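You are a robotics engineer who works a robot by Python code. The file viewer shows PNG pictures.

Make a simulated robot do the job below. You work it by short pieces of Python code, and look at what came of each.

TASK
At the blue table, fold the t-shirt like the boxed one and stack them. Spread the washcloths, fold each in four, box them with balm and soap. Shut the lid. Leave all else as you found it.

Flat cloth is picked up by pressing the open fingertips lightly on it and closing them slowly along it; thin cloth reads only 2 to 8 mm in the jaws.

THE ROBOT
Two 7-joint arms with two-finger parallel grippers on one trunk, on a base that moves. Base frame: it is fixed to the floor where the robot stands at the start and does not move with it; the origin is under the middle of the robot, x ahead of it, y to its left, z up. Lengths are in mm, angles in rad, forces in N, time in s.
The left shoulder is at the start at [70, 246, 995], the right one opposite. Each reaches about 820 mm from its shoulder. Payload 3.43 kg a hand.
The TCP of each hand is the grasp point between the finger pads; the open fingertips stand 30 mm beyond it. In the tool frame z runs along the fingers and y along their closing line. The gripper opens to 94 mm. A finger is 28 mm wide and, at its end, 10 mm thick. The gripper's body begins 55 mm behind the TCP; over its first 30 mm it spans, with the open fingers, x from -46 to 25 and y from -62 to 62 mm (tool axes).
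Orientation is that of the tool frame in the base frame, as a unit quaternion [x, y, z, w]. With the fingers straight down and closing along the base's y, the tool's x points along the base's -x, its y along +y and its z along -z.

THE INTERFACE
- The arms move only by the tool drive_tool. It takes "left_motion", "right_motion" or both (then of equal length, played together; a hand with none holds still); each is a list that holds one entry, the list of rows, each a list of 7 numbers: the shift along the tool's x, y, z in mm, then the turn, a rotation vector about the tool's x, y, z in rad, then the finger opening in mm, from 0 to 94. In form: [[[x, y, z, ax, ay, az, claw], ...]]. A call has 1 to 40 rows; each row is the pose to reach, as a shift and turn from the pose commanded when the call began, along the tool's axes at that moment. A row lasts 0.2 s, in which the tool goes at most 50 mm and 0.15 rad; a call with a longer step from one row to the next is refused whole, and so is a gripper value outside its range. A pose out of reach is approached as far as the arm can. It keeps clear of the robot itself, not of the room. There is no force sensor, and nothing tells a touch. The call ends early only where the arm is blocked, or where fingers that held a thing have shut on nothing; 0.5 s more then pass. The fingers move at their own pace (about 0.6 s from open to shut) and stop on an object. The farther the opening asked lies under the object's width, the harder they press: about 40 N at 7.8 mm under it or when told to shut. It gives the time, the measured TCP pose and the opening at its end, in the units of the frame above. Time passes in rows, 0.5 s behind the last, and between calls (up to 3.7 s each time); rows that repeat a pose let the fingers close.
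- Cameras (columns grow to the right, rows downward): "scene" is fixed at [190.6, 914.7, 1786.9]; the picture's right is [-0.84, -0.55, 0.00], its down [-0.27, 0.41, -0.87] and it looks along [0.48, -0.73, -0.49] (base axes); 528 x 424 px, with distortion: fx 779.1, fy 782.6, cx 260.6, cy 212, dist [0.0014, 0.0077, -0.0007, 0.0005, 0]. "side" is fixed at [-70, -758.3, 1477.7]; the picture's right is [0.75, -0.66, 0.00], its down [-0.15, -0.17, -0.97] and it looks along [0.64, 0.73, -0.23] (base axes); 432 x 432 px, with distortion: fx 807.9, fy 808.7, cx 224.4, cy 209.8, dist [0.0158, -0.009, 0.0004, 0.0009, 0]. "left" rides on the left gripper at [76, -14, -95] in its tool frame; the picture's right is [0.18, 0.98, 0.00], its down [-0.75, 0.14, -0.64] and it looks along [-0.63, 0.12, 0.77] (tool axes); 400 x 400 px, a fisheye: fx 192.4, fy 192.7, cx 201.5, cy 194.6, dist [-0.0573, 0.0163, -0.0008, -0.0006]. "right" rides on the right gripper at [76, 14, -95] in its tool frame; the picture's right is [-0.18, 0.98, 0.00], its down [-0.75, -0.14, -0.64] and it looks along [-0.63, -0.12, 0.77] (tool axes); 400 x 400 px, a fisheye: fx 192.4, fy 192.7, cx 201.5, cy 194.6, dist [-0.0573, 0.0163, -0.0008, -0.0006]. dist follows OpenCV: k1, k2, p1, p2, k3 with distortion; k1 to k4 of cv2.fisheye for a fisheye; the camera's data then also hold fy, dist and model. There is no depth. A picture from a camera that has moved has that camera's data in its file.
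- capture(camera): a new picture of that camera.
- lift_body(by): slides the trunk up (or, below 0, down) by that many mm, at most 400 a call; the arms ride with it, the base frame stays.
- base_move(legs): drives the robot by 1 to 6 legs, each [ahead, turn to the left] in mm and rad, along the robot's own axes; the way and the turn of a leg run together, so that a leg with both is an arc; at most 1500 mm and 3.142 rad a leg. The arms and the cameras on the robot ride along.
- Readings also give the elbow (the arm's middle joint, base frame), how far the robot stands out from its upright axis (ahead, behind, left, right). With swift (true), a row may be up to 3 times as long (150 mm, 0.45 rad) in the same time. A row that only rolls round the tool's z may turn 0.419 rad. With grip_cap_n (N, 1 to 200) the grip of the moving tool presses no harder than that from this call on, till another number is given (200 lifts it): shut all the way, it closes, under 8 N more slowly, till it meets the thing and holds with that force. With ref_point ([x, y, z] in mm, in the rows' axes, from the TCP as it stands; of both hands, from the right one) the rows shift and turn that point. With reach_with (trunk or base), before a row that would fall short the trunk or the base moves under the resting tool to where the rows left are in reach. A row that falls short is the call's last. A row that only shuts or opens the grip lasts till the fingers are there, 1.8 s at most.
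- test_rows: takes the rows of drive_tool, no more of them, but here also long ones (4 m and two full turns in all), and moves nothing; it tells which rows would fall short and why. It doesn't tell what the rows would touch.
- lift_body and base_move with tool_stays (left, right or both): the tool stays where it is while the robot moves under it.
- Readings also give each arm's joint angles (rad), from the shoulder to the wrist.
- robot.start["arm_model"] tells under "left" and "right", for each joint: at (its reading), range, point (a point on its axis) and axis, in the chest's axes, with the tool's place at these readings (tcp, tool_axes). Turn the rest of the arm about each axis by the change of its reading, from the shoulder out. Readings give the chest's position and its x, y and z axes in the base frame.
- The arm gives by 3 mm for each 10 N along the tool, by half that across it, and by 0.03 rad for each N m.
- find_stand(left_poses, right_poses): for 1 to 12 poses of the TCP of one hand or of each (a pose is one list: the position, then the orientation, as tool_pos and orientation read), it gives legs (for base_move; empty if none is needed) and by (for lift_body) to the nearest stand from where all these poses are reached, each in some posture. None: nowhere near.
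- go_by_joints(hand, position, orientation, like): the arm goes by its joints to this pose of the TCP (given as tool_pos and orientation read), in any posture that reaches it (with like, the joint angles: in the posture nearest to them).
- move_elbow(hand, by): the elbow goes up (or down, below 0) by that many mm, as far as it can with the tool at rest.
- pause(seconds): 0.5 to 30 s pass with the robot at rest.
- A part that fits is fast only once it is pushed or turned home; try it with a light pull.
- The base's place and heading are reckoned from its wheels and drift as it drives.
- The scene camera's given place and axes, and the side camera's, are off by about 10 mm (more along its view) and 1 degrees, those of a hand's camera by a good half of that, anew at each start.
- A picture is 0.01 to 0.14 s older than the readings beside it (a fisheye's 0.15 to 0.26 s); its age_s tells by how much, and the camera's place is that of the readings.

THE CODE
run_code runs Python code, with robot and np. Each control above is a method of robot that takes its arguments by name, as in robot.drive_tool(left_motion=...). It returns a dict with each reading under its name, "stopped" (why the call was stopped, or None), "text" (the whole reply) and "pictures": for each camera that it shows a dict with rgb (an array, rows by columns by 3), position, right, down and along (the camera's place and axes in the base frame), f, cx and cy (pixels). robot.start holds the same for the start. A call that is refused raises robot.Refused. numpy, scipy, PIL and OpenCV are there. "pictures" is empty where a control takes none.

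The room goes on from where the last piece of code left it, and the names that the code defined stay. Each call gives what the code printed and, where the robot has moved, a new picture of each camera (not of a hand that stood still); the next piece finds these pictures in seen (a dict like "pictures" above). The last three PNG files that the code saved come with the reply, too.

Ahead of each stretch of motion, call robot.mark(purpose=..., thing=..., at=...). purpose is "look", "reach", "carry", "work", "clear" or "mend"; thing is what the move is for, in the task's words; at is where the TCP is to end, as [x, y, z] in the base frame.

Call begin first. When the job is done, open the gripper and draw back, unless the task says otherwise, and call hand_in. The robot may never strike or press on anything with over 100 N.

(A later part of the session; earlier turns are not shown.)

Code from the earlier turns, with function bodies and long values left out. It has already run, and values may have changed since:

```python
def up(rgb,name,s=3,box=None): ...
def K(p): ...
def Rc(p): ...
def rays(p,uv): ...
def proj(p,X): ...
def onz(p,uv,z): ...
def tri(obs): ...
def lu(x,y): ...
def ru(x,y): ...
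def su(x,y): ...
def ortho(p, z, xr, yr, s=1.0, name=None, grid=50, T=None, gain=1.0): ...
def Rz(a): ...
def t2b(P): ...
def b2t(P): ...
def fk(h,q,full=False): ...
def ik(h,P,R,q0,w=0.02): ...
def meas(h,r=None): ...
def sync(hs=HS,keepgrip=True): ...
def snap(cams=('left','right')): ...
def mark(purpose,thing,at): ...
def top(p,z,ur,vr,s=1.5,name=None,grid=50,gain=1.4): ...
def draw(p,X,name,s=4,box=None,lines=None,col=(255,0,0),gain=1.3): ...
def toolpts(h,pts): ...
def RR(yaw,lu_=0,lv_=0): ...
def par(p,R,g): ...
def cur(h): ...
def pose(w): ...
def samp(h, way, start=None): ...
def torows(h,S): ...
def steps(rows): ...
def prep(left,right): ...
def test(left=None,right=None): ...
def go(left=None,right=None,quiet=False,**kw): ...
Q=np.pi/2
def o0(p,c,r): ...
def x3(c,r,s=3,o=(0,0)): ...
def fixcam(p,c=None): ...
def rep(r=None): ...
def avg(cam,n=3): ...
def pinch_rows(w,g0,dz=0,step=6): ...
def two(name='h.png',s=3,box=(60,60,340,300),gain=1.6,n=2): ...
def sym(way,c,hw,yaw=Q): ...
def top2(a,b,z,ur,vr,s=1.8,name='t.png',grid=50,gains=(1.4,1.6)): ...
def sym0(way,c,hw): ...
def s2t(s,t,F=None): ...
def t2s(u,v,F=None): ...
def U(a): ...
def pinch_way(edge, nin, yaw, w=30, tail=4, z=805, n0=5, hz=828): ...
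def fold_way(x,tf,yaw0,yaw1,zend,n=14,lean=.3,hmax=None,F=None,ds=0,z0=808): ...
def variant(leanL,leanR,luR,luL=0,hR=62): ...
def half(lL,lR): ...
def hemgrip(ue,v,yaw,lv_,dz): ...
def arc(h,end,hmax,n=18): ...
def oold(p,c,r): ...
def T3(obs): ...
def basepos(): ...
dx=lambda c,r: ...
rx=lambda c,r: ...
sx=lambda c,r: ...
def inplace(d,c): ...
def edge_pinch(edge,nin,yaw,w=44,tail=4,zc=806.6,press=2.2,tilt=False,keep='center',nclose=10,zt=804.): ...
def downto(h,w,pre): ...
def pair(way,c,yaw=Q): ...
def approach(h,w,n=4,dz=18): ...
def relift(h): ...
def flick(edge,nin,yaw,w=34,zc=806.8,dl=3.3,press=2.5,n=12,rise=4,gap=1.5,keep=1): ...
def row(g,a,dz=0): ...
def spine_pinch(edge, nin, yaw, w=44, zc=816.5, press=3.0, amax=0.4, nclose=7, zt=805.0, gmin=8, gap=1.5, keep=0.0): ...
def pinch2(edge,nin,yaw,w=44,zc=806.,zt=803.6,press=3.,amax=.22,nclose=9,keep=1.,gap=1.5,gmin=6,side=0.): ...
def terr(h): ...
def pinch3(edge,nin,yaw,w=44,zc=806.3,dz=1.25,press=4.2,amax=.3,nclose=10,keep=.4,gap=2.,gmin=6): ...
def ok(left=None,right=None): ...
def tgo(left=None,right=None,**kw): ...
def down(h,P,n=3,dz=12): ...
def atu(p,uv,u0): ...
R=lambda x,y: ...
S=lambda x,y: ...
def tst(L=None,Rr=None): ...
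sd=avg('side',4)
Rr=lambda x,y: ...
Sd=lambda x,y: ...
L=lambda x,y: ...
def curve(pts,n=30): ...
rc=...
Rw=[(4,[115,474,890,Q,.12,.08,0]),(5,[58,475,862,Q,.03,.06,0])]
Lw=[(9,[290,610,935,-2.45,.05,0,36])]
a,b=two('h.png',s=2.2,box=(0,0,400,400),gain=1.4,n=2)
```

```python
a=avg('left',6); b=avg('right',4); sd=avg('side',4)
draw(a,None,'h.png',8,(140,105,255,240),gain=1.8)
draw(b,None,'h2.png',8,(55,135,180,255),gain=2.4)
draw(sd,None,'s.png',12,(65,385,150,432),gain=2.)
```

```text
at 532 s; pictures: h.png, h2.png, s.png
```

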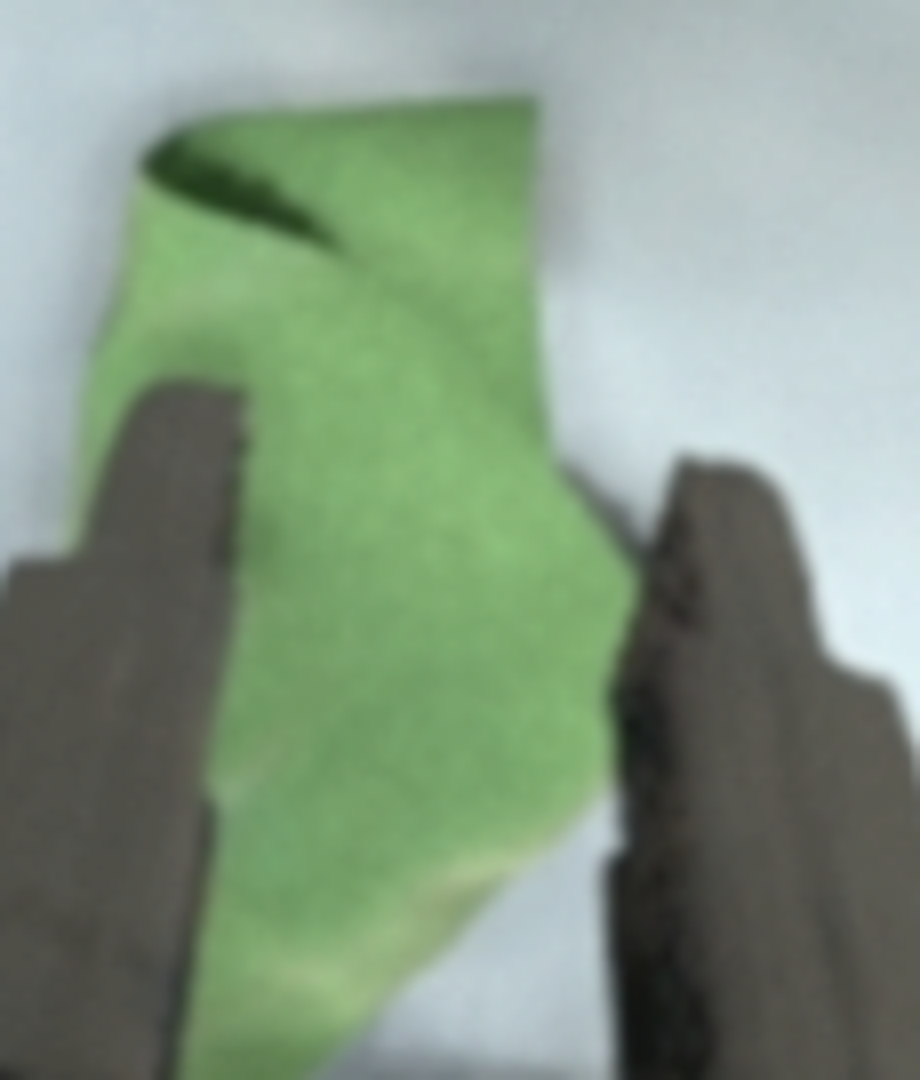

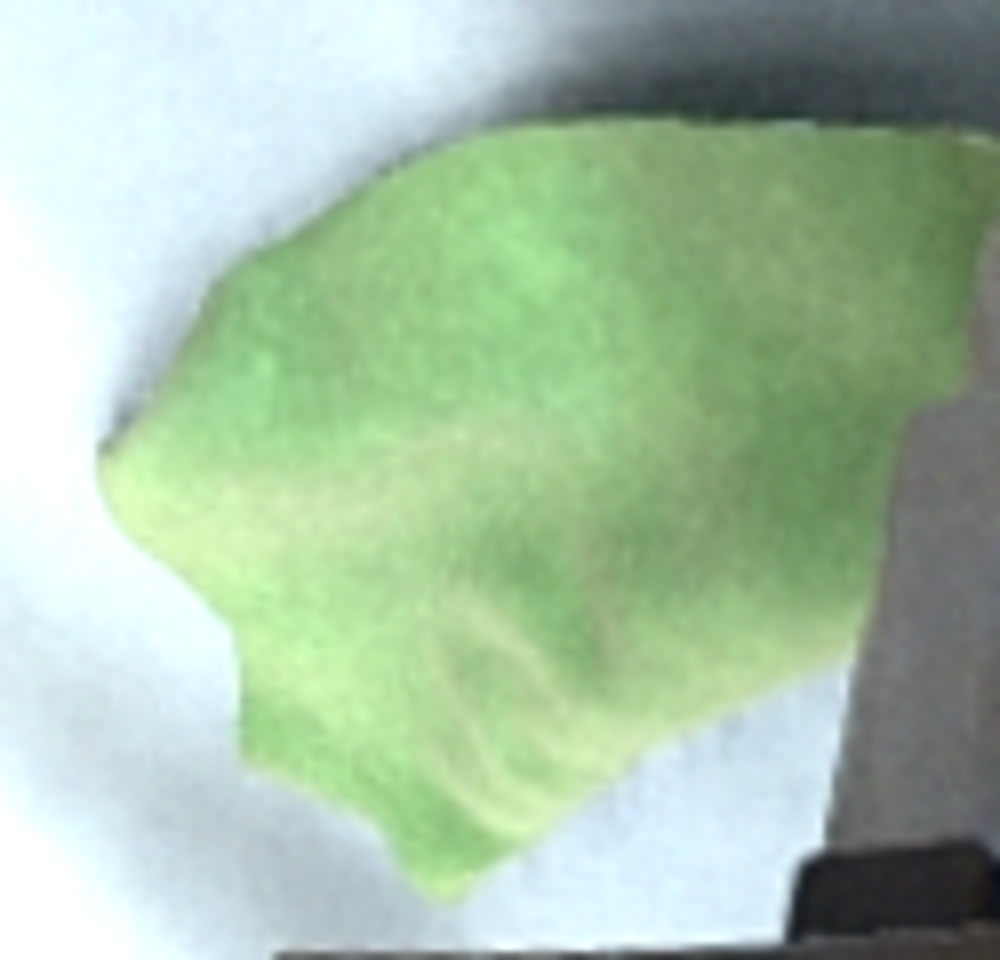

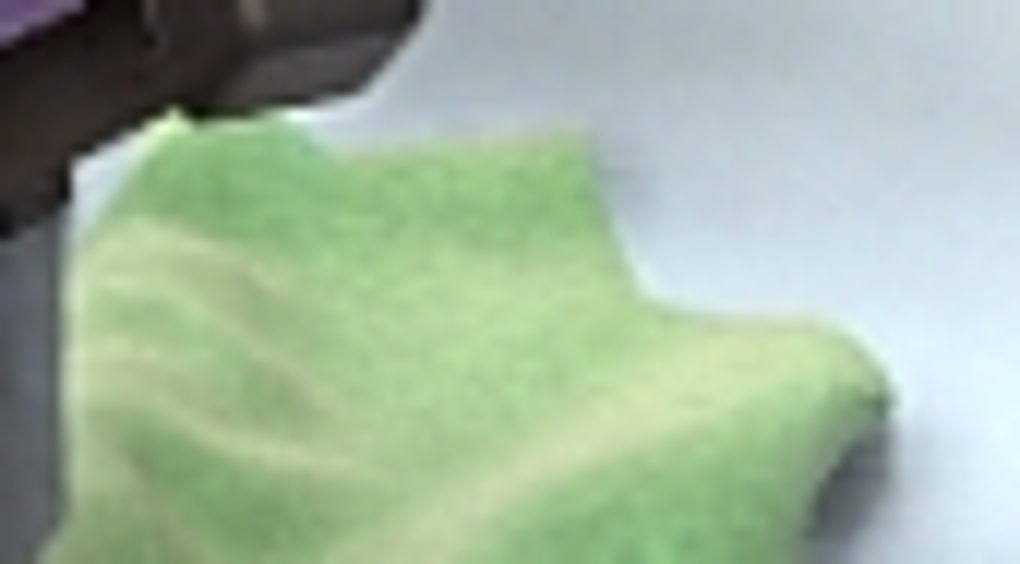

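```python
Rr=lambda x,y:(x/8+55-.44,y/8+135-.44); Sd=lambda x,y:(x/12+65-.46,y/12+385-.46); L=lambda x,y:(x/8+140-.44,y/8+105-.44)
print('A',T3([(a,L(537,100)),(b,Rr(243,755)),(sd,Sd(585,135))]))
print('D',T3([(b,Rr(105,452)),(sd,Sd(890,402))]))
def match(p1,pts1,f1,p2,c2,f2,thr=5):
    rc=curve(c2,80)
    for q in pts1:
        res=[(T3([(p2,f2(*p)),(p1,f1(*q))]),p) for p in rc]
        e=np.array([r[0][1][0] for r in res]); idx=[i for i in range(len(e)) if e[i]<=e[max(i-1,0)] and e[i]<=e[min(i+1,len(e)-1)] and e[i]<thr]
        print(q,[(res[i][0][0].round().tolist(),res[i][0][1][0],res[i][1].round().tolist()) for i in idx])
rcv=[(950,130),(650,120),(500,135),(400,170),(290,238),(225,275),(160,390),(105,452),(98,480),(125,535),(200,595),(235,630),(243,755)]
match(a,[(555,465),(600,520),(636,580),(610,780),(520,865),(400,985)],L,b,rcv,Rr)
print()
match(sd,[(640,295),(720,318),(820,322),(865,350),(845,440),(805,510)],Sd,b,rcv,Rr)
```

```text
A (array([308.4, 601.1, 803.7]), [1.3, 2.3, 3.0])
D (array([271.9, 504.4, 806.1]), [1.8, 1.8])
(555, 465) [([242.0, 507.0, 722.0], 0.5, [370.0, 189.0]), ([267.0, 547.0, 808.0], 0.8, [216.0, 611.0]), ([266.0, 549.0, 809.0], 0.8, [228.0, 623.0])]
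(600, 520) [([249.0, 501.0, 749.0], 0.2, [283.0, 242.0]), ([267.0, 534.0, 811.0], 0.7, [178.0, 577.0])]
(636, 580) [([251.0, 495.0, 771.0], 0.1, [216.0, 290.0]), ([265.0, 523.0, 816.0], 0.5, [151.0, 556.0])]
(610, 780) [([232.0, 487.0, 816.0], 0.0, [157.0, 393.0]), ([240.0, 502.0, 835.0], 0.0, [125.0, 535.0])]
(520, 865) [([197.0, 473.0, 805.0], 0.1, [283.0, 242.0]), ([220.0, 504.0, 846.0], 0.5, [178.0, 577.0])]
(400, 985) [([153.0, 465.0, 809.0], 0.4, [462.0, 148.0]), ([200.0, 517.0, 872.0], 0.1, [243.0, 755.0])]

(640, 295) [([176.0, 458.0, 879.0], 0.1, [100.0, 474.0]), ([217.0, 498.0, 849.0], 0.1, [165.0, 567.0]), ([313.0, 593.0, 781.0], 0.3, [238.0, 671.0])]
(720, 318) [([217.0, 483.0, 850.0], 0.1, [110.0, 505.0]), ([239.0, 505.0, 834.0], 0.0, [138.0, 546.0]), ([385.0, 645.0, 730.0], 0.5, [238.0, 671.0])]
(820, 322) [([276.0, 521.0, 812.0], 1.8, [125.0, 535.0]), ([549.0, 778.0, 622.0], 1.2, [240.0, 704.0])]
(865, 350) [([301.0, 535.0, 793.0], 1.2, [125.0, 535.0]), ([577.0, 793.0, 598.0], 0.4, [239.0, 687.0])]
(845, 440) [([258.0, 499.0, 810.0], 0.7, [113.0, 443.0]), ([454.0, 683.0, 668.0], 0.5, [228.0, 623.0])]
(805, 510) [([243.0, 493.0, 807.0], 0.1, [157.0, 393.0])]
at 532 s; pictures: none, as the robot has not moved
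```

```python
P=pinch3((256,496.5),(-.39,.92),-2.74,w=32,zc=806.3,dz=1.05,press=2.8,amax=.3,nclose=10,keep=.4,gap=4)
h0=P[0].copy(); h0[2]=845
mark('reach','green washcloth',P[0][:3])
okk=tgo([(4,[265,540,885,-2.65,0.0,0.02,32]),(3,h0)],None)
a=avg('left',5); draw(a,None,'h.png',4,(80,60,320,260),gain=1.6)
top(a,807,(180,340),(450,620),5.5,'t.png',10,1.6)
```

```text
t 533.8 stopped None base [203.7, 203.0, 0.232] chest z 1194.8
  left tip [251.3 507.1 845.4] err [ 0.  -0.4  0.4] rerr 0.005 g 32.9 q [1.2, 0.27, 1.6, 1.6, -1.34, -1.86, -0.83]
  right tip [ 57.  474.3 862.4] err [-1.  -0.7  0.4] rerr 0.003 g 2.4 q [1.0, 0.62, 1.55, 2.41, -1.53, -2.0, 0.87]
at 534 s; pictures: scene, left, side, h.png, t.png
```

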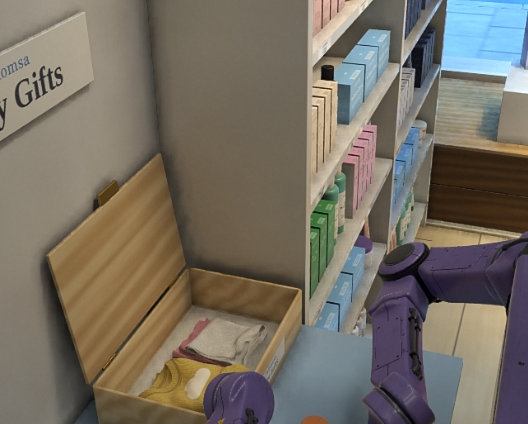

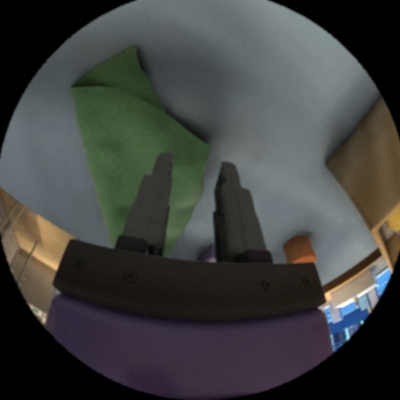

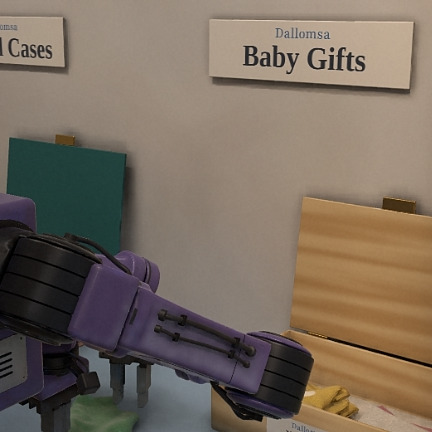

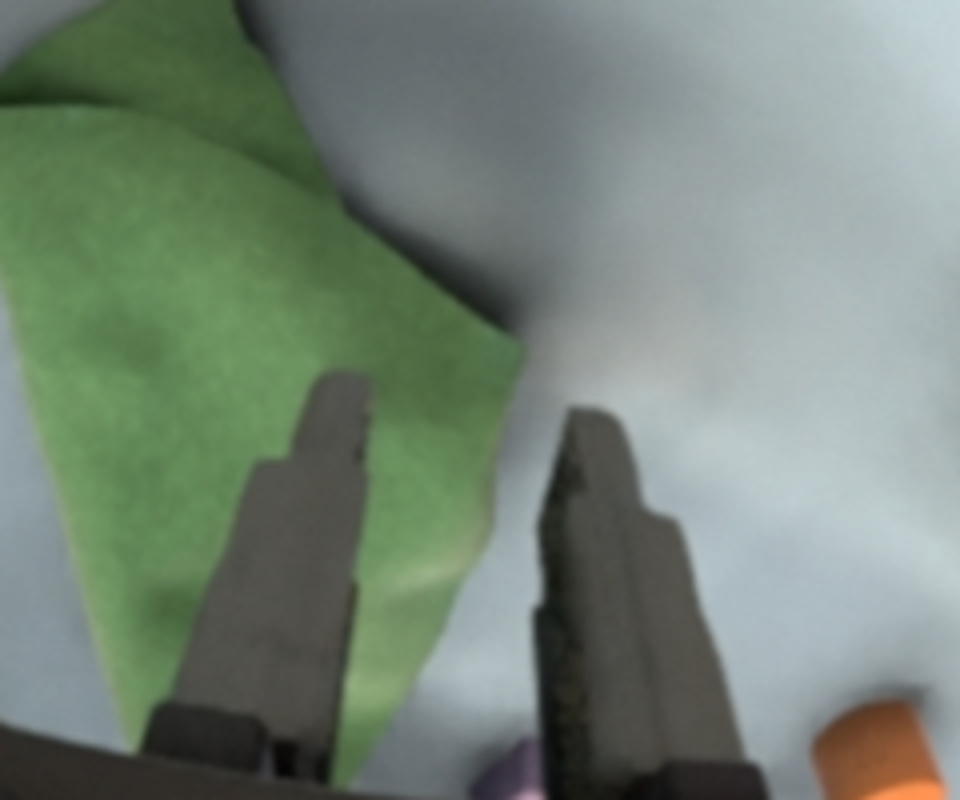

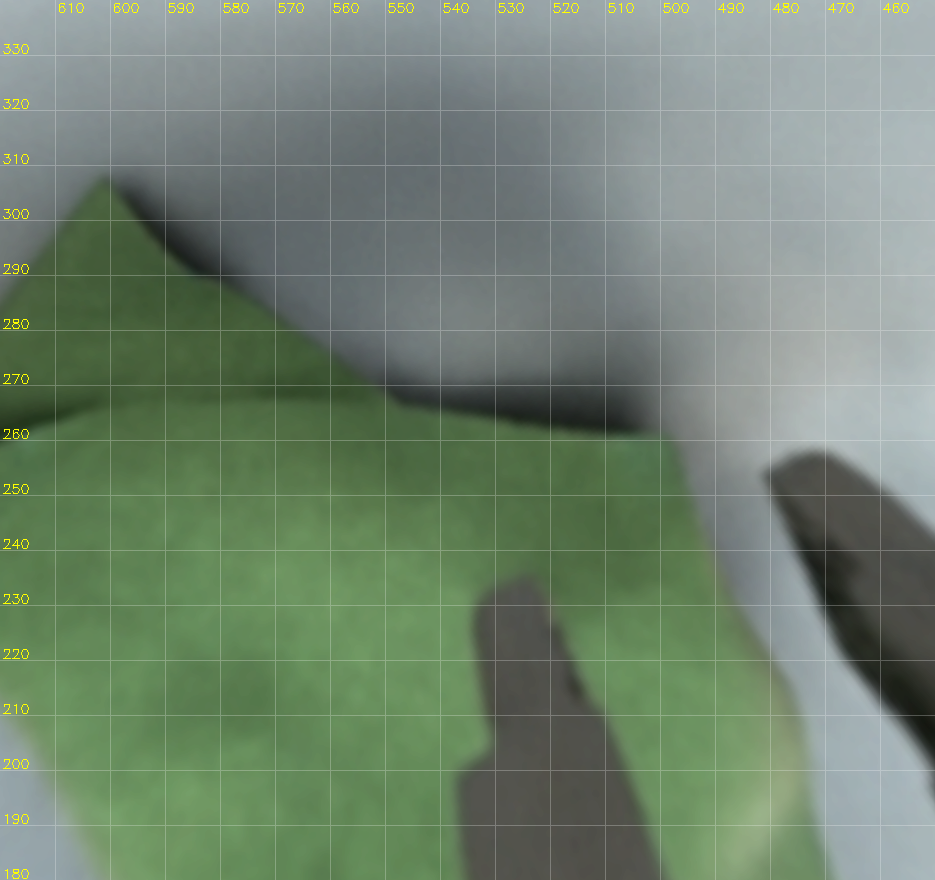

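```python
L=lambda x,y:(x/4+80-.38,y/4+60-.38)
print('D',T3([(a,L(524,340)),(b,Rr(105,452)),(sd,Sd(890,402))]),T3([(a,L(524,340)),(b,Rr(105,452))]),T3([(a,L(524,340)),(b,Rr(98,475))]))
match(a,[(524,350),(510,405),(497,460),(492,525),(470,575),(440,635),(450,283),(400,250),(345,205)],L,b,rcv,Rr,3)
```

```text
D (array([264.6, 500. , 811.2]), [1.3, 1.7, 2.8]) (array([263.2, 500.6, 810.4]), [0.0, 0.0]) (array([264.5, 502.2, 814.4]), [0.5, 0.5])
(524, 350) [([246.0, 490.0, 773.0], 2.0, [225.0, 275.0]), ([247.0, 491.0, 776.0], 2.0, [216.0, 290.0]), ([250.0, 493.0, 782.0], 2.1, [200.0, 320.0]), ([251.0, 494.0, 786.0], 2.1, [191.0, 334.0]), ([252.0, 495.0, 789.0], 2.1, [183.0, 349.0]), ([253.0, 496.0, 792.0], 2.1, [175.0, 364.0]), ([262.0, 500.0, 812.0], 0.3, [104.0, 457.0])]
(510, 405) [([235.0, 486.0, 784.0], 0.8, [225.0, 275.0]), ([238.0, 488.0, 789.0], 0.9, [208.0, 305.0]), ([240.0, 490.0, 794.0], 1.0, [191.0, 334.0]), ([243.0, 491.0, 800.0], 1.1, [175.0, 364.0]), ([250.0, 495.0, 814.0], 0.1, [124.0, 431.0]), ([254.0, 498.0, 822.0], 0.2, [100.0, 474.0])]
(497, 460) [([227.0, 484.0, 798.0], 0.0, [208.0, 305.0]), ([229.0, 485.0, 801.0], 0.0, [200.0, 320.0]), ([232.0, 486.0, 806.0], 0.1, [183.0, 349.0]), ([236.0, 489.0, 813.0], 0.1, [157.0, 393.0]), ([245.0, 495.0, 830.0], 0.0, [103.0, 489.0])]
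(492, 525) [([213.0, 476.0, 805.0], 0.0, [225.0, 275.0]), ([216.0, 478.0, 809.0], 0.1, [208.0, 305.0]), ([219.0, 480.0, 814.0], 0.2, [191.0, 334.0]), ([222.0, 482.0, 818.0], 0.3, [175.0, 364.0]), ([224.0, 483.0, 820.0], 0.3, [166.0, 379.0]), ([227.0, 484.0, 824.0], 0.0, [146.0, 406.0]), ([235.0, 490.0, 837.0], 0.2, [103.0, 489.0])]
(470, 575) [([198.0, 472.0, 808.0], 0.2, [269.0, 250.0]), ([208.0, 476.0, 819.0], 1.9, [200.0, 320.0]), ([212.0, 479.0, 825.0], 1.7, [175.0, 364.0]), ([214.0, 480.0, 827.0], 1.7, [166.0, 379.0]), ([216.0, 481.0, 829.0], 1.7, [157.0, 393.0]), ([226.0, 489.0, 844.0], 0.4, [110.0, 505.0])]
(440, 635) [([173.0, 467.0, 808.0], 0.0, [370.0, 189.0]), ([216.0, 489.0, 852.0], 0.7, [125.0, 535.0]), ([215.0, 490.0, 852.0], 0.7, [138.0, 546.0])]
(450, 283) [([234.0, 507.0, 719.0], 0.5, [399.0, 171.0]), ([267.0, 521.0, 814.0], 0.3, [138.0, 546.0])]
(400, 250) [([220.0, 525.0, 678.0], 0.7, [545.0, 131.0]), ([222.0, 524.0, 681.0], 0.7, [528.0, 132.0]), ([267.0, 533.0, 812.0], 0.2, [178.0, 577.0])]
(345, 205) [([211.0, 553.0, 632.0], 0.5, [662.0, 120.0]), ([269.0, 548.0, 808.0], 0.6, [216.0, 611.0])]
at 534 s; pictures: none, as the robot has not moved
```

```python
P=pinch3((250,494.5),(-.39,.92),-2.74,w=31,zc=806.3,dz=1.05,press=2.8,amax=.3,nclose=10,keep=.4,gap=4.5)
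D=down('left',P,n=2,dz=14)
e=P[-1].copy(); e[2]=850; e[4:6]=[0,0.03]; e[0]-=2; e[1]+=12
okk=tgo(np.vstack([D,P,samp('left',[(4,e)],start=P[-1])]),None)
a,b=two('h.png',s=2.4,box=(20,30,380,300),gain=1.6,n=2)
sd=avg('side',2); draw(sd,None,'s.png',8,(55,350,175,432),gain=2.)
```

```text
t 538.5 stopped None base [203.7, 203.0, 0.232] chest z 1195.0
  left tip [241.6 520.8 850.5] err [-0.1 -0.5  0.5] rerr 0.005 g 3.0 q [1.21, 0.33, 1.59, 1.68, -1.33, -1.87, -0.8]
  right tip [ 57.  474.2 862.5] err [-1.  -0.7  0.5] rerr 0.003 g 2.4 q [1.0, 0.62, 1.55, 2.41, -1.53, -2.0, 0.87]
at 539 s; pictures: scene, left, side, h.png, s.png
```

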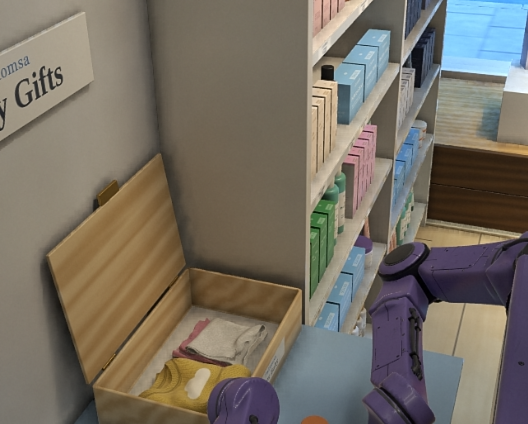

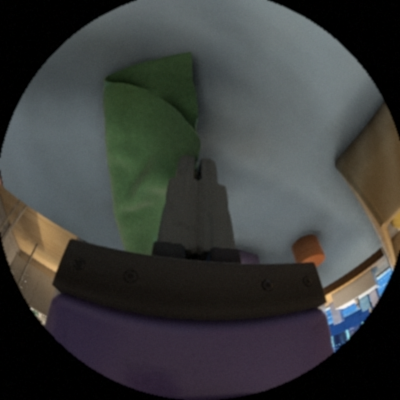

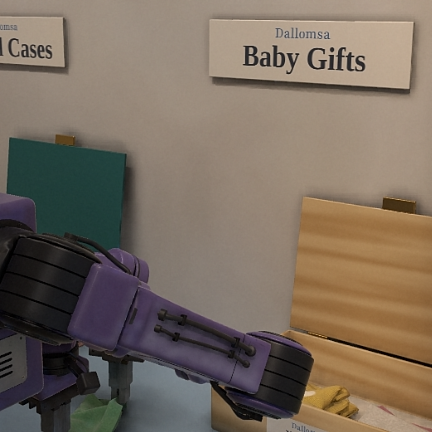

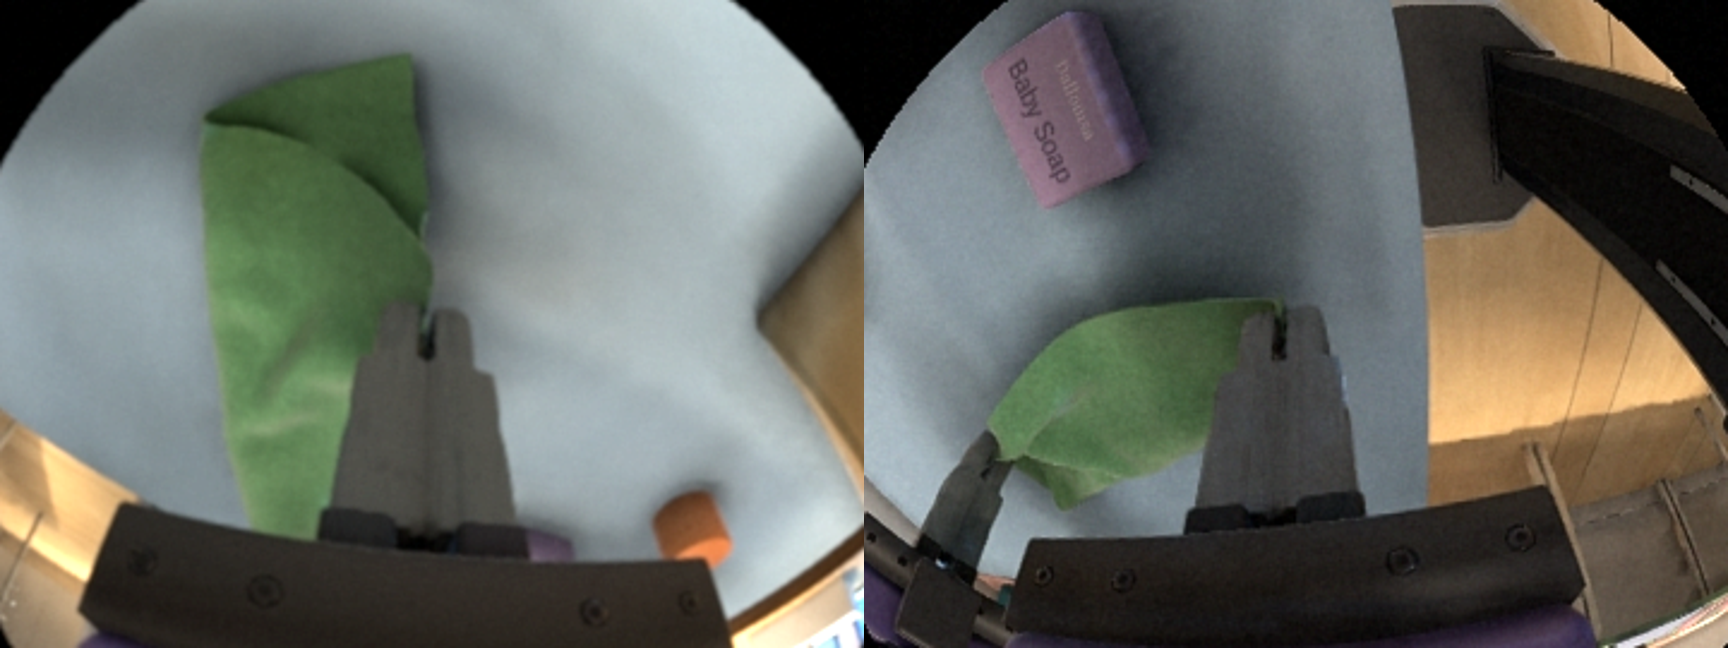

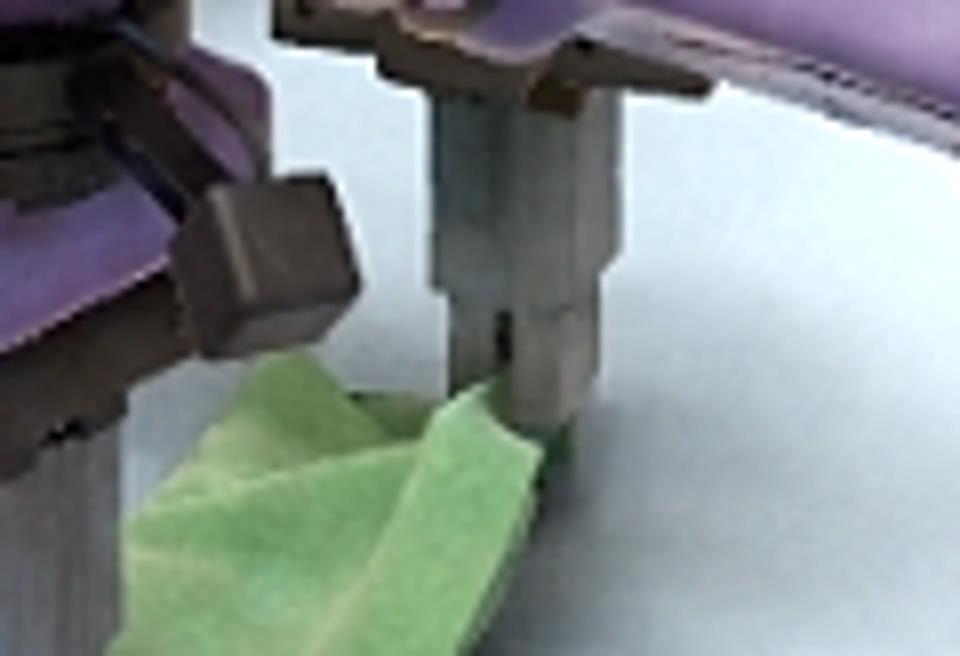

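```python
mark('work','green washcloth',(155,485,1060))
Rw=[(4,[68,476,905,1.8,.06,.05,0]),(6,[98,480,980,2.35,.15,.05,0]),(8,[155,485,1062,np.pi,.32,.08,0])]
Lw=[(4,[238,568,905,-2.55,0,.02,0]),(6,[216,636,980,-2.15,0,0,0]),(8,[155,688,1058,-Q,-.03,0,0])]
SL,SR=samp('left',Lw),samp('right',Rw); print(np.linalg.norm(SL[:,:3]-SR[:,:3],axis=1).round())
okk=tgo(Lw,Rw)
a,b=two('h.png',s=2.2,box=(0,0,400,400),gain=1.5,n=2)
```

```text
[190. 190. 192. 193. 194. 195. 195. 195. 196. 196. 195. 193. 192. 193. 196. 199. 202. 203.]
t 542.6 stopped None base [203.7, 203.0, 0.232] chest z 1195.5
  left tip [ 155.2  687.4 1058.2] err [ 0.2 -0.6  0.2] rerr 0.003 g 2.9 q [1.82, 1.03, 1.59, 2.32, -0.61, -2.04, 0.4]
  right tip [ 154.9  485.1 1062. ] err [0.  0.1 0. ] rerr 0.006 g 2.4 q [1.39, 0.52, 1.96, 2.37, -0.9, -2.41, -0.47]
at 543 s; pictures: scene, right, left, side, h.png
```

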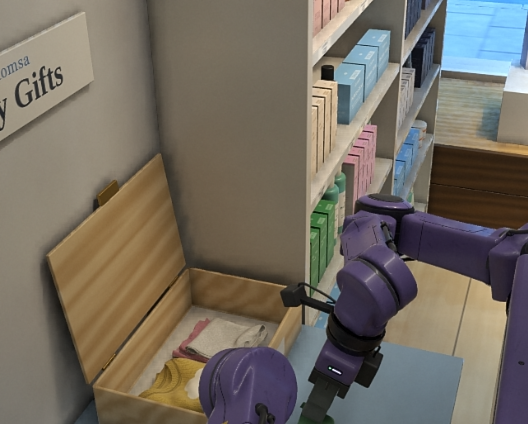

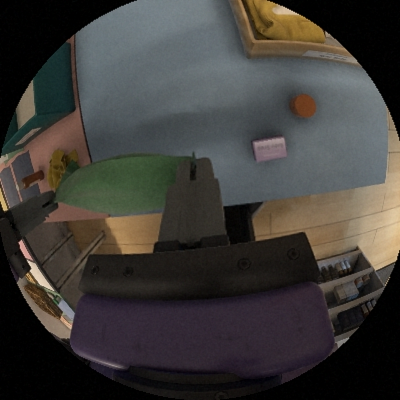

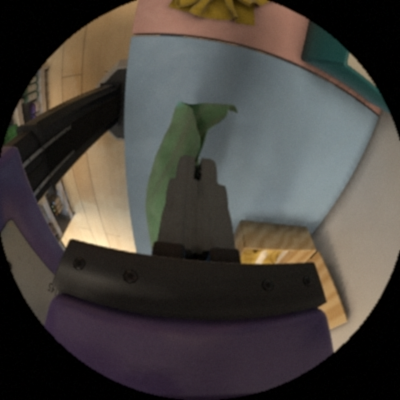

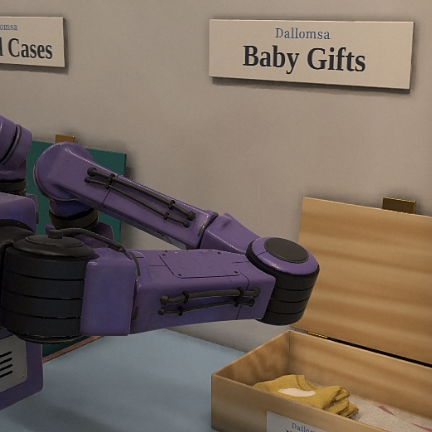

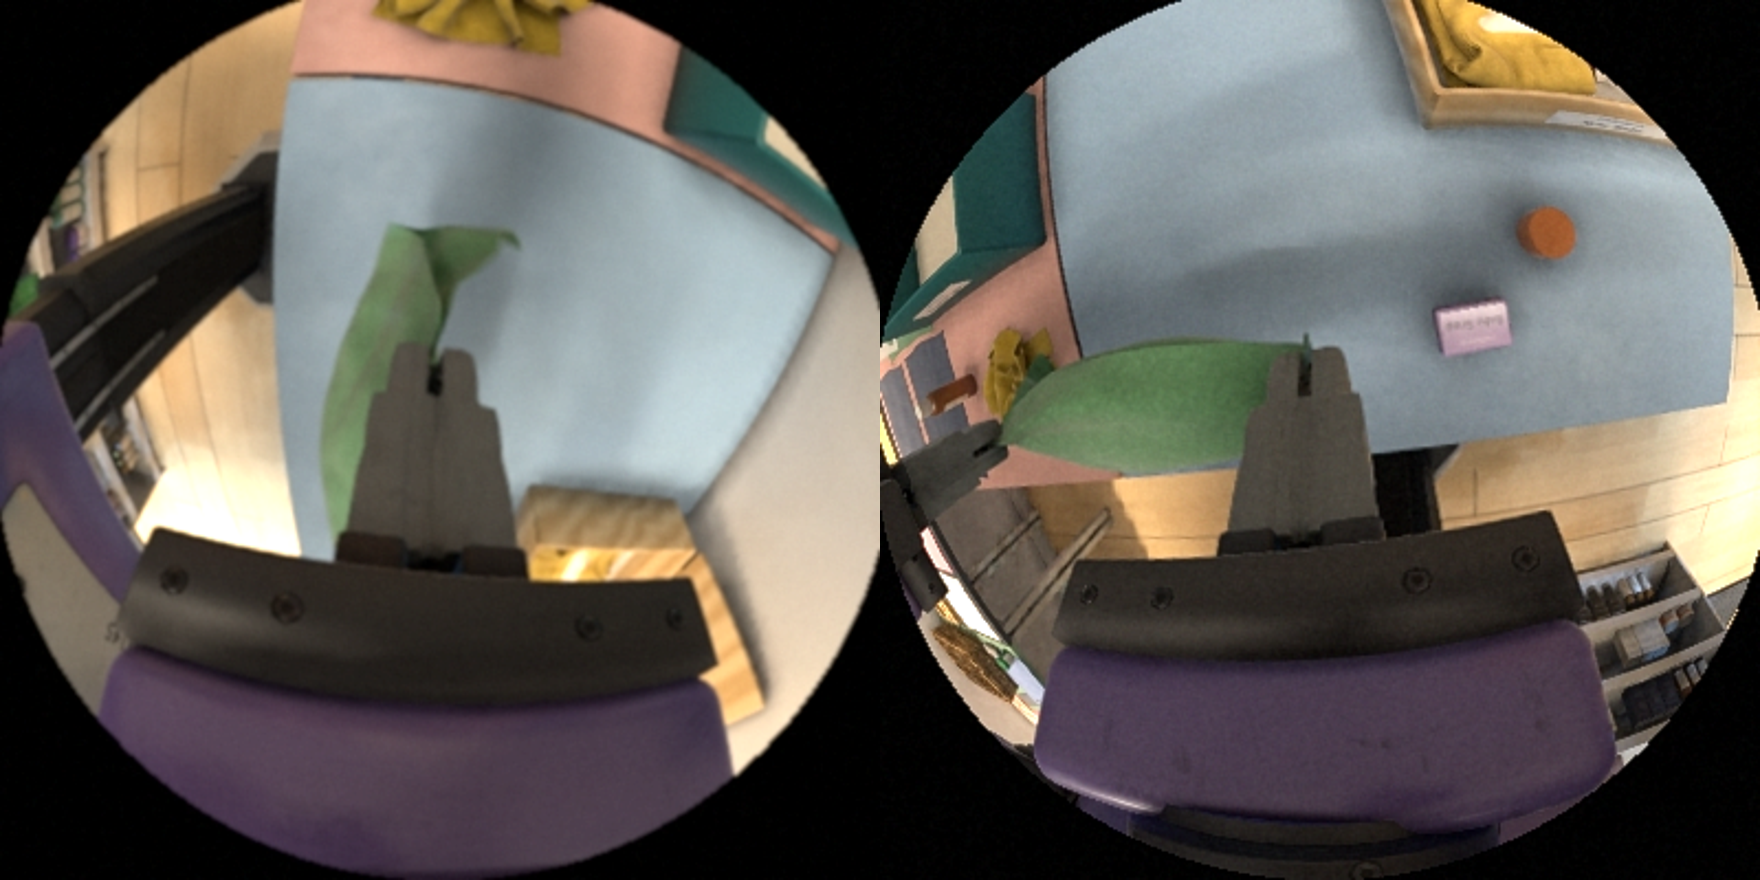

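```python
a=avg('left',5); b=avg('right',3)
draw(a,None,'h.png',7,(130,85,260,250),gain=2.0)
draw(b,None,'h2.png',6,(30,130,220,235),gain=2.2)
print(b2t(a['position']),b2t(b['position']))
for q in [(515/2.2,245/2.2),(390/2.2,226/2.2),(425/2.2,232/2.2),(325/2.2,420/2.2)]:
    print([b2t(onz(a,np.array(q),z)[0]).round().tolist() for z in (820,850,900,950)])
```

```text
[ 149.   763.4 1173.5] [ 193.1  456.  1202.9]
[[218.0, 683.0, 820.0], [212.0, 690.0, 850.0], [202.0, 701.0, 900.0], [193.0, 713.0, 950.0]]
[[111.0, 680.0, 820.0], [114.0, 687.0, 850.0], [120.0, 699.0, 900.0], [125.0, 711.0, 950.0]]
[[141.0, 679.0, 820.0], [142.0, 686.0, 850.0], [143.0, 698.0, 900.0], [144.0, 710.0, 950.0]]
[[62.0, 459.0, 820.0], [69.0, 485.0, 850.0], [82.0, 528.0, 900.0], [94.0, 571.0, 950.0]]
at 543 s; pictures: h.png, h2.png
```

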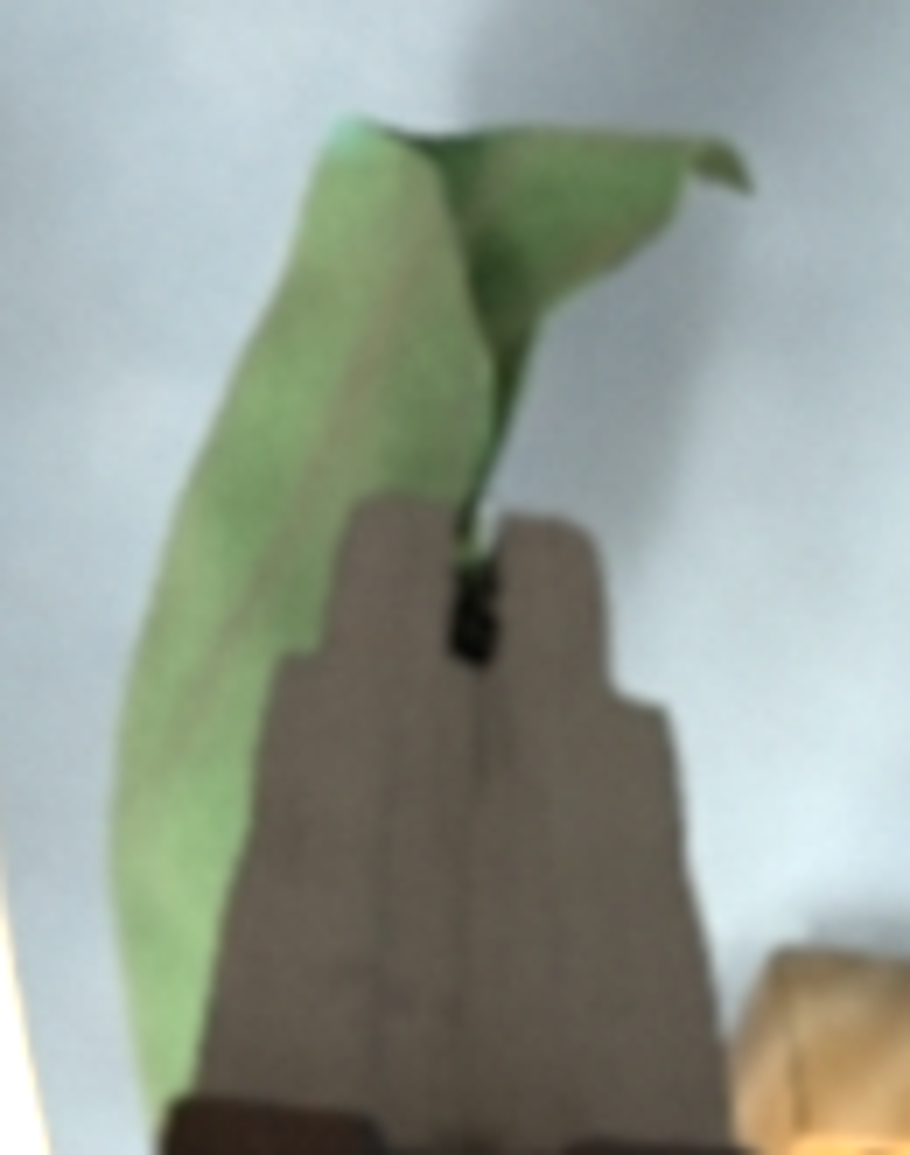

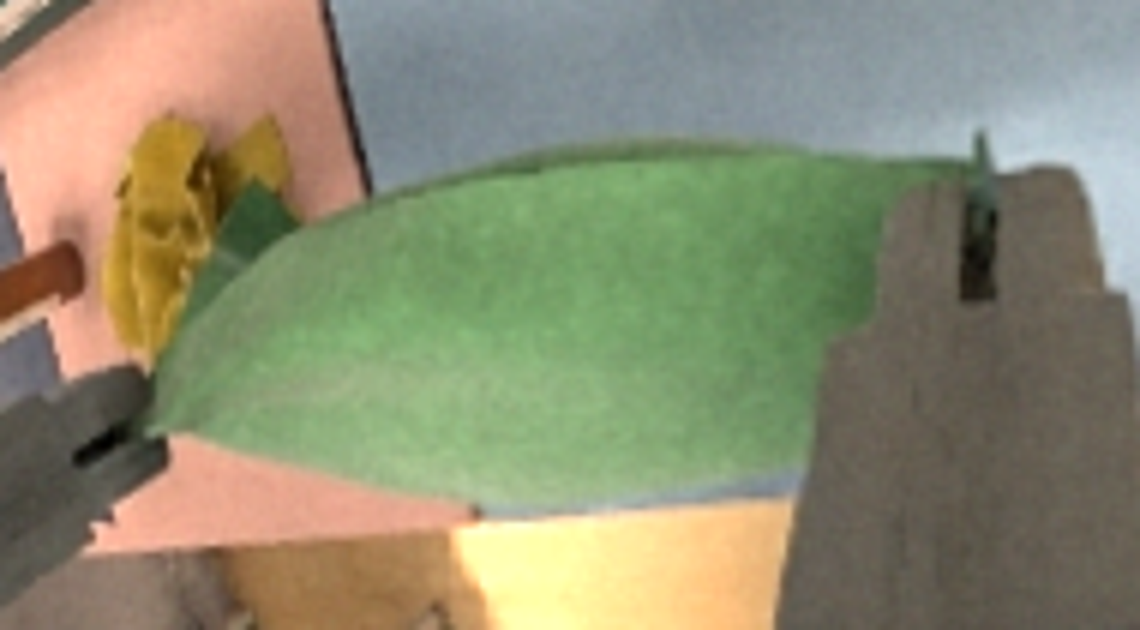

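```python
Rw=[(5,[158,481,1062,np.pi,.62,.15,0])]
Lw=[(5,[155,693,1056,-Q,.05,0,0])]
okk=tgo(Lw,Rw)
a,b=two('h.png',s=3,box=(20,70,300,270),gain=1.8,n=3)
```

```text
right hand would fall short: row 4, 5 (row 4: joint 4 at its end (1 is at the shoulder); short by 2.0 mm and 0.052 rad; the last pose is in reach with the trunk moved by -100.0 mm; with reach_with the robot looks for a place from which the rows are in reach)
at 543 s; pictures: scene, side, h.png
```

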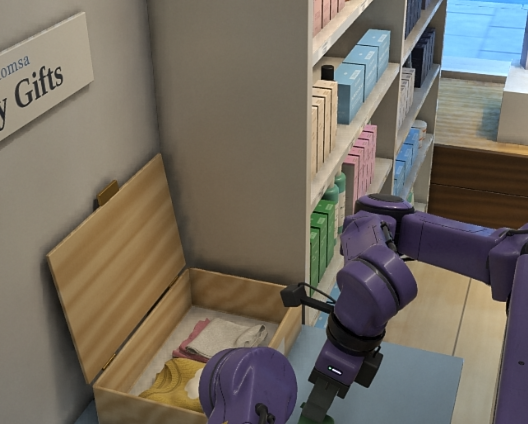

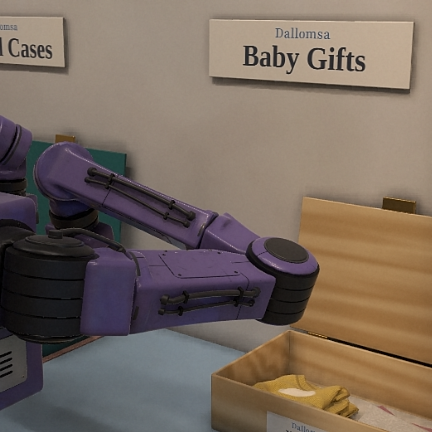

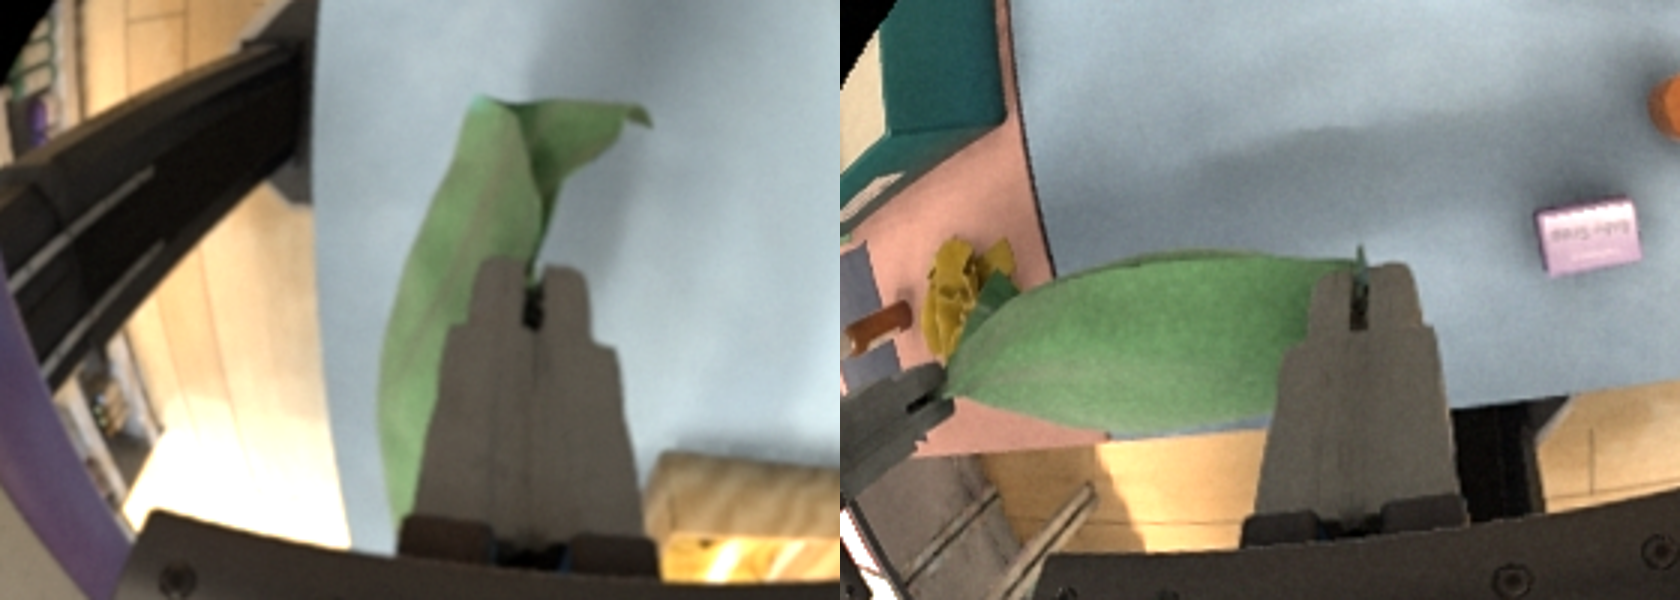

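```python
Rw=[(5,[166,484,1064,np.pi,.52,.03,0])]
Lw=[(5,[160,696,1058,-Q,.0,0,0])]
okk=tgo(Lw,Rw)
a,b=two('h.png',s=3,box=(20,70,300,270),gain=1.8,n=3)
```

```text
t 544.7 stopped None base [203.7, 203.0, 0.232] chest z 1196.1
  left tip [ 159.6  694.2 1058.2] err [-0.3 -1.5  0.2] rerr 0.013 g 2.9 q [1.8, 1.07, 1.6, 2.33, -0.64, -2.03, 0.37]
  right tip [ 164.7  485.2 1064.4] err [-1.2  1.   0.4] rerr 0.012 g 2.4 q [1.5, 0.5, 1.83, 2.43, -1.05, -2.41, -0.4]
at 545 s; pictures: scene, right, left, side, h.png
```

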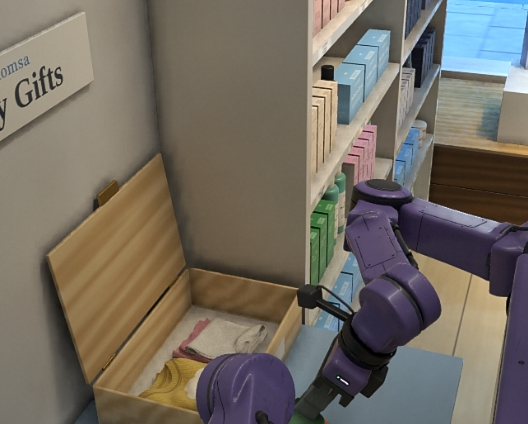

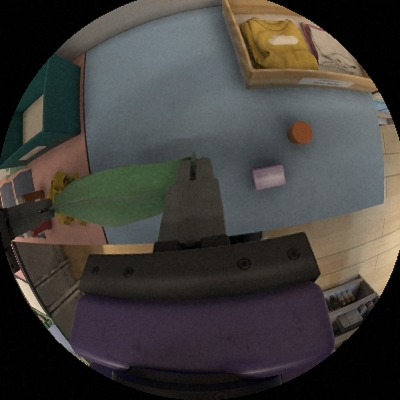

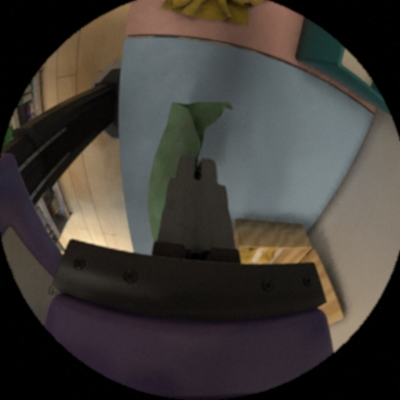

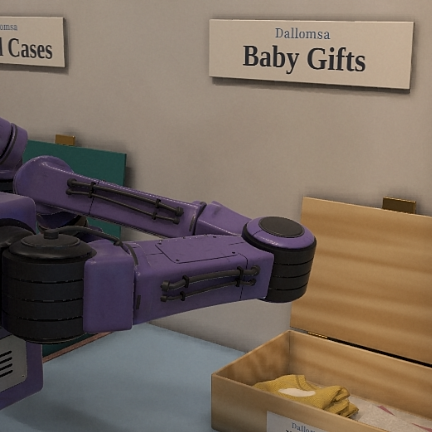

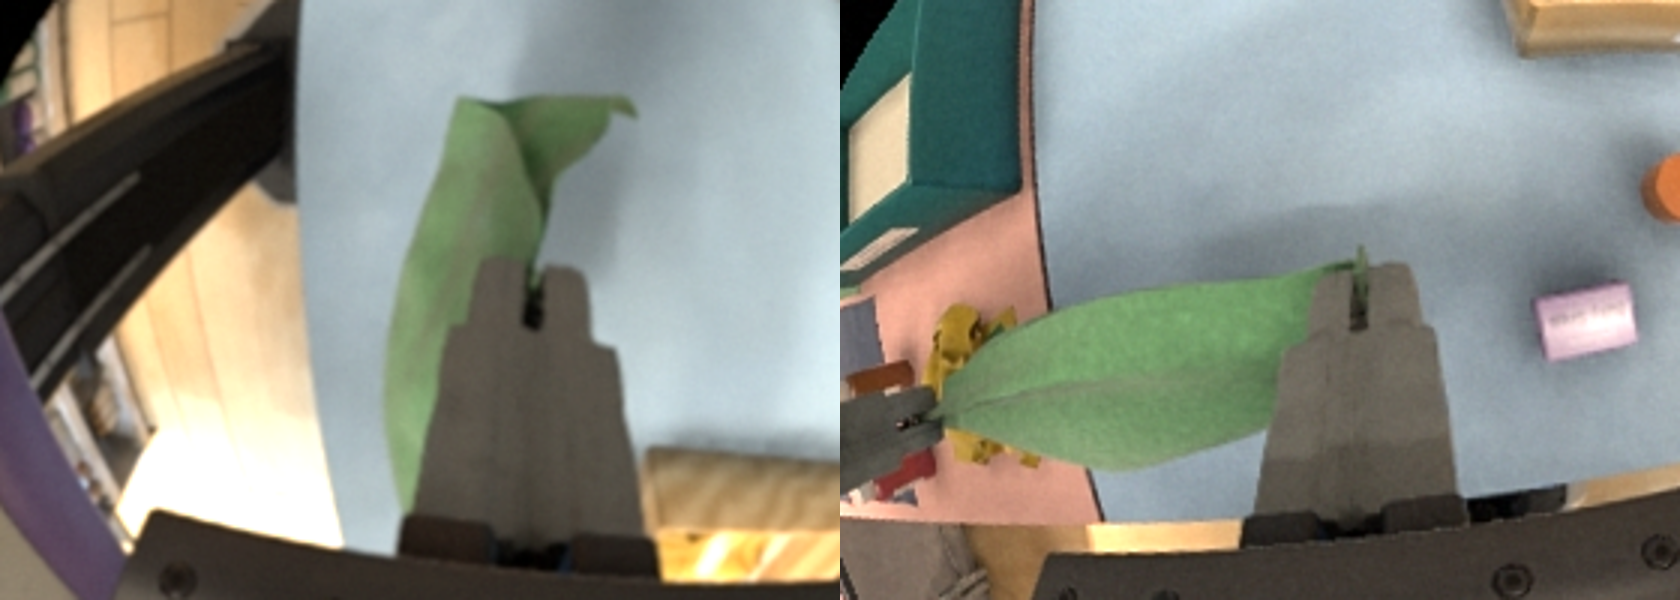

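```python
def both(rows,lu=(0,.4),sep=203,c=590):
    L=np.array([[u,c+sep/2,z,-Q,lu[0],0,0] for u,z in rows],float); R=np.array([[u+6,c-sep/2,z+5,np.pi,lu[1],.03,0] for u,z in rows],float); return L,R
mark('work','green washcloth',(215,488,1075))
L,R=both([(200,1110),(290,1180),(290,1180),(205,1075),(205,1075),(205,1075)],(0,.3))
okk=tgo is not None and go(L,R,swift=True)
a,b=two('h.png',s=3,box=(20,70,300,270),gain=1.8,n=1)
```

```text
t 546.6 stopped None base [203.7, 203.0, 0.232] chest z 1195.5
  left tip [ 205.5  690.7 1075.2] err [ 0.6 -0.6  0.2] rerr 0.006 g 2.9 q [1.8, 0.97, 1.62, 2.15, -0.61, -2.09, 0.33]
  right tip [ 210.7  488.1 1078.9] err [-0.2 -0.4 -1.1] rerr 0.004 g 2.4 q [1.56, 0.52, 1.86, 2.15, -0.91, -2.26, -0.72]
at 547 s; pictures: scene, right, left, side, h.png
```

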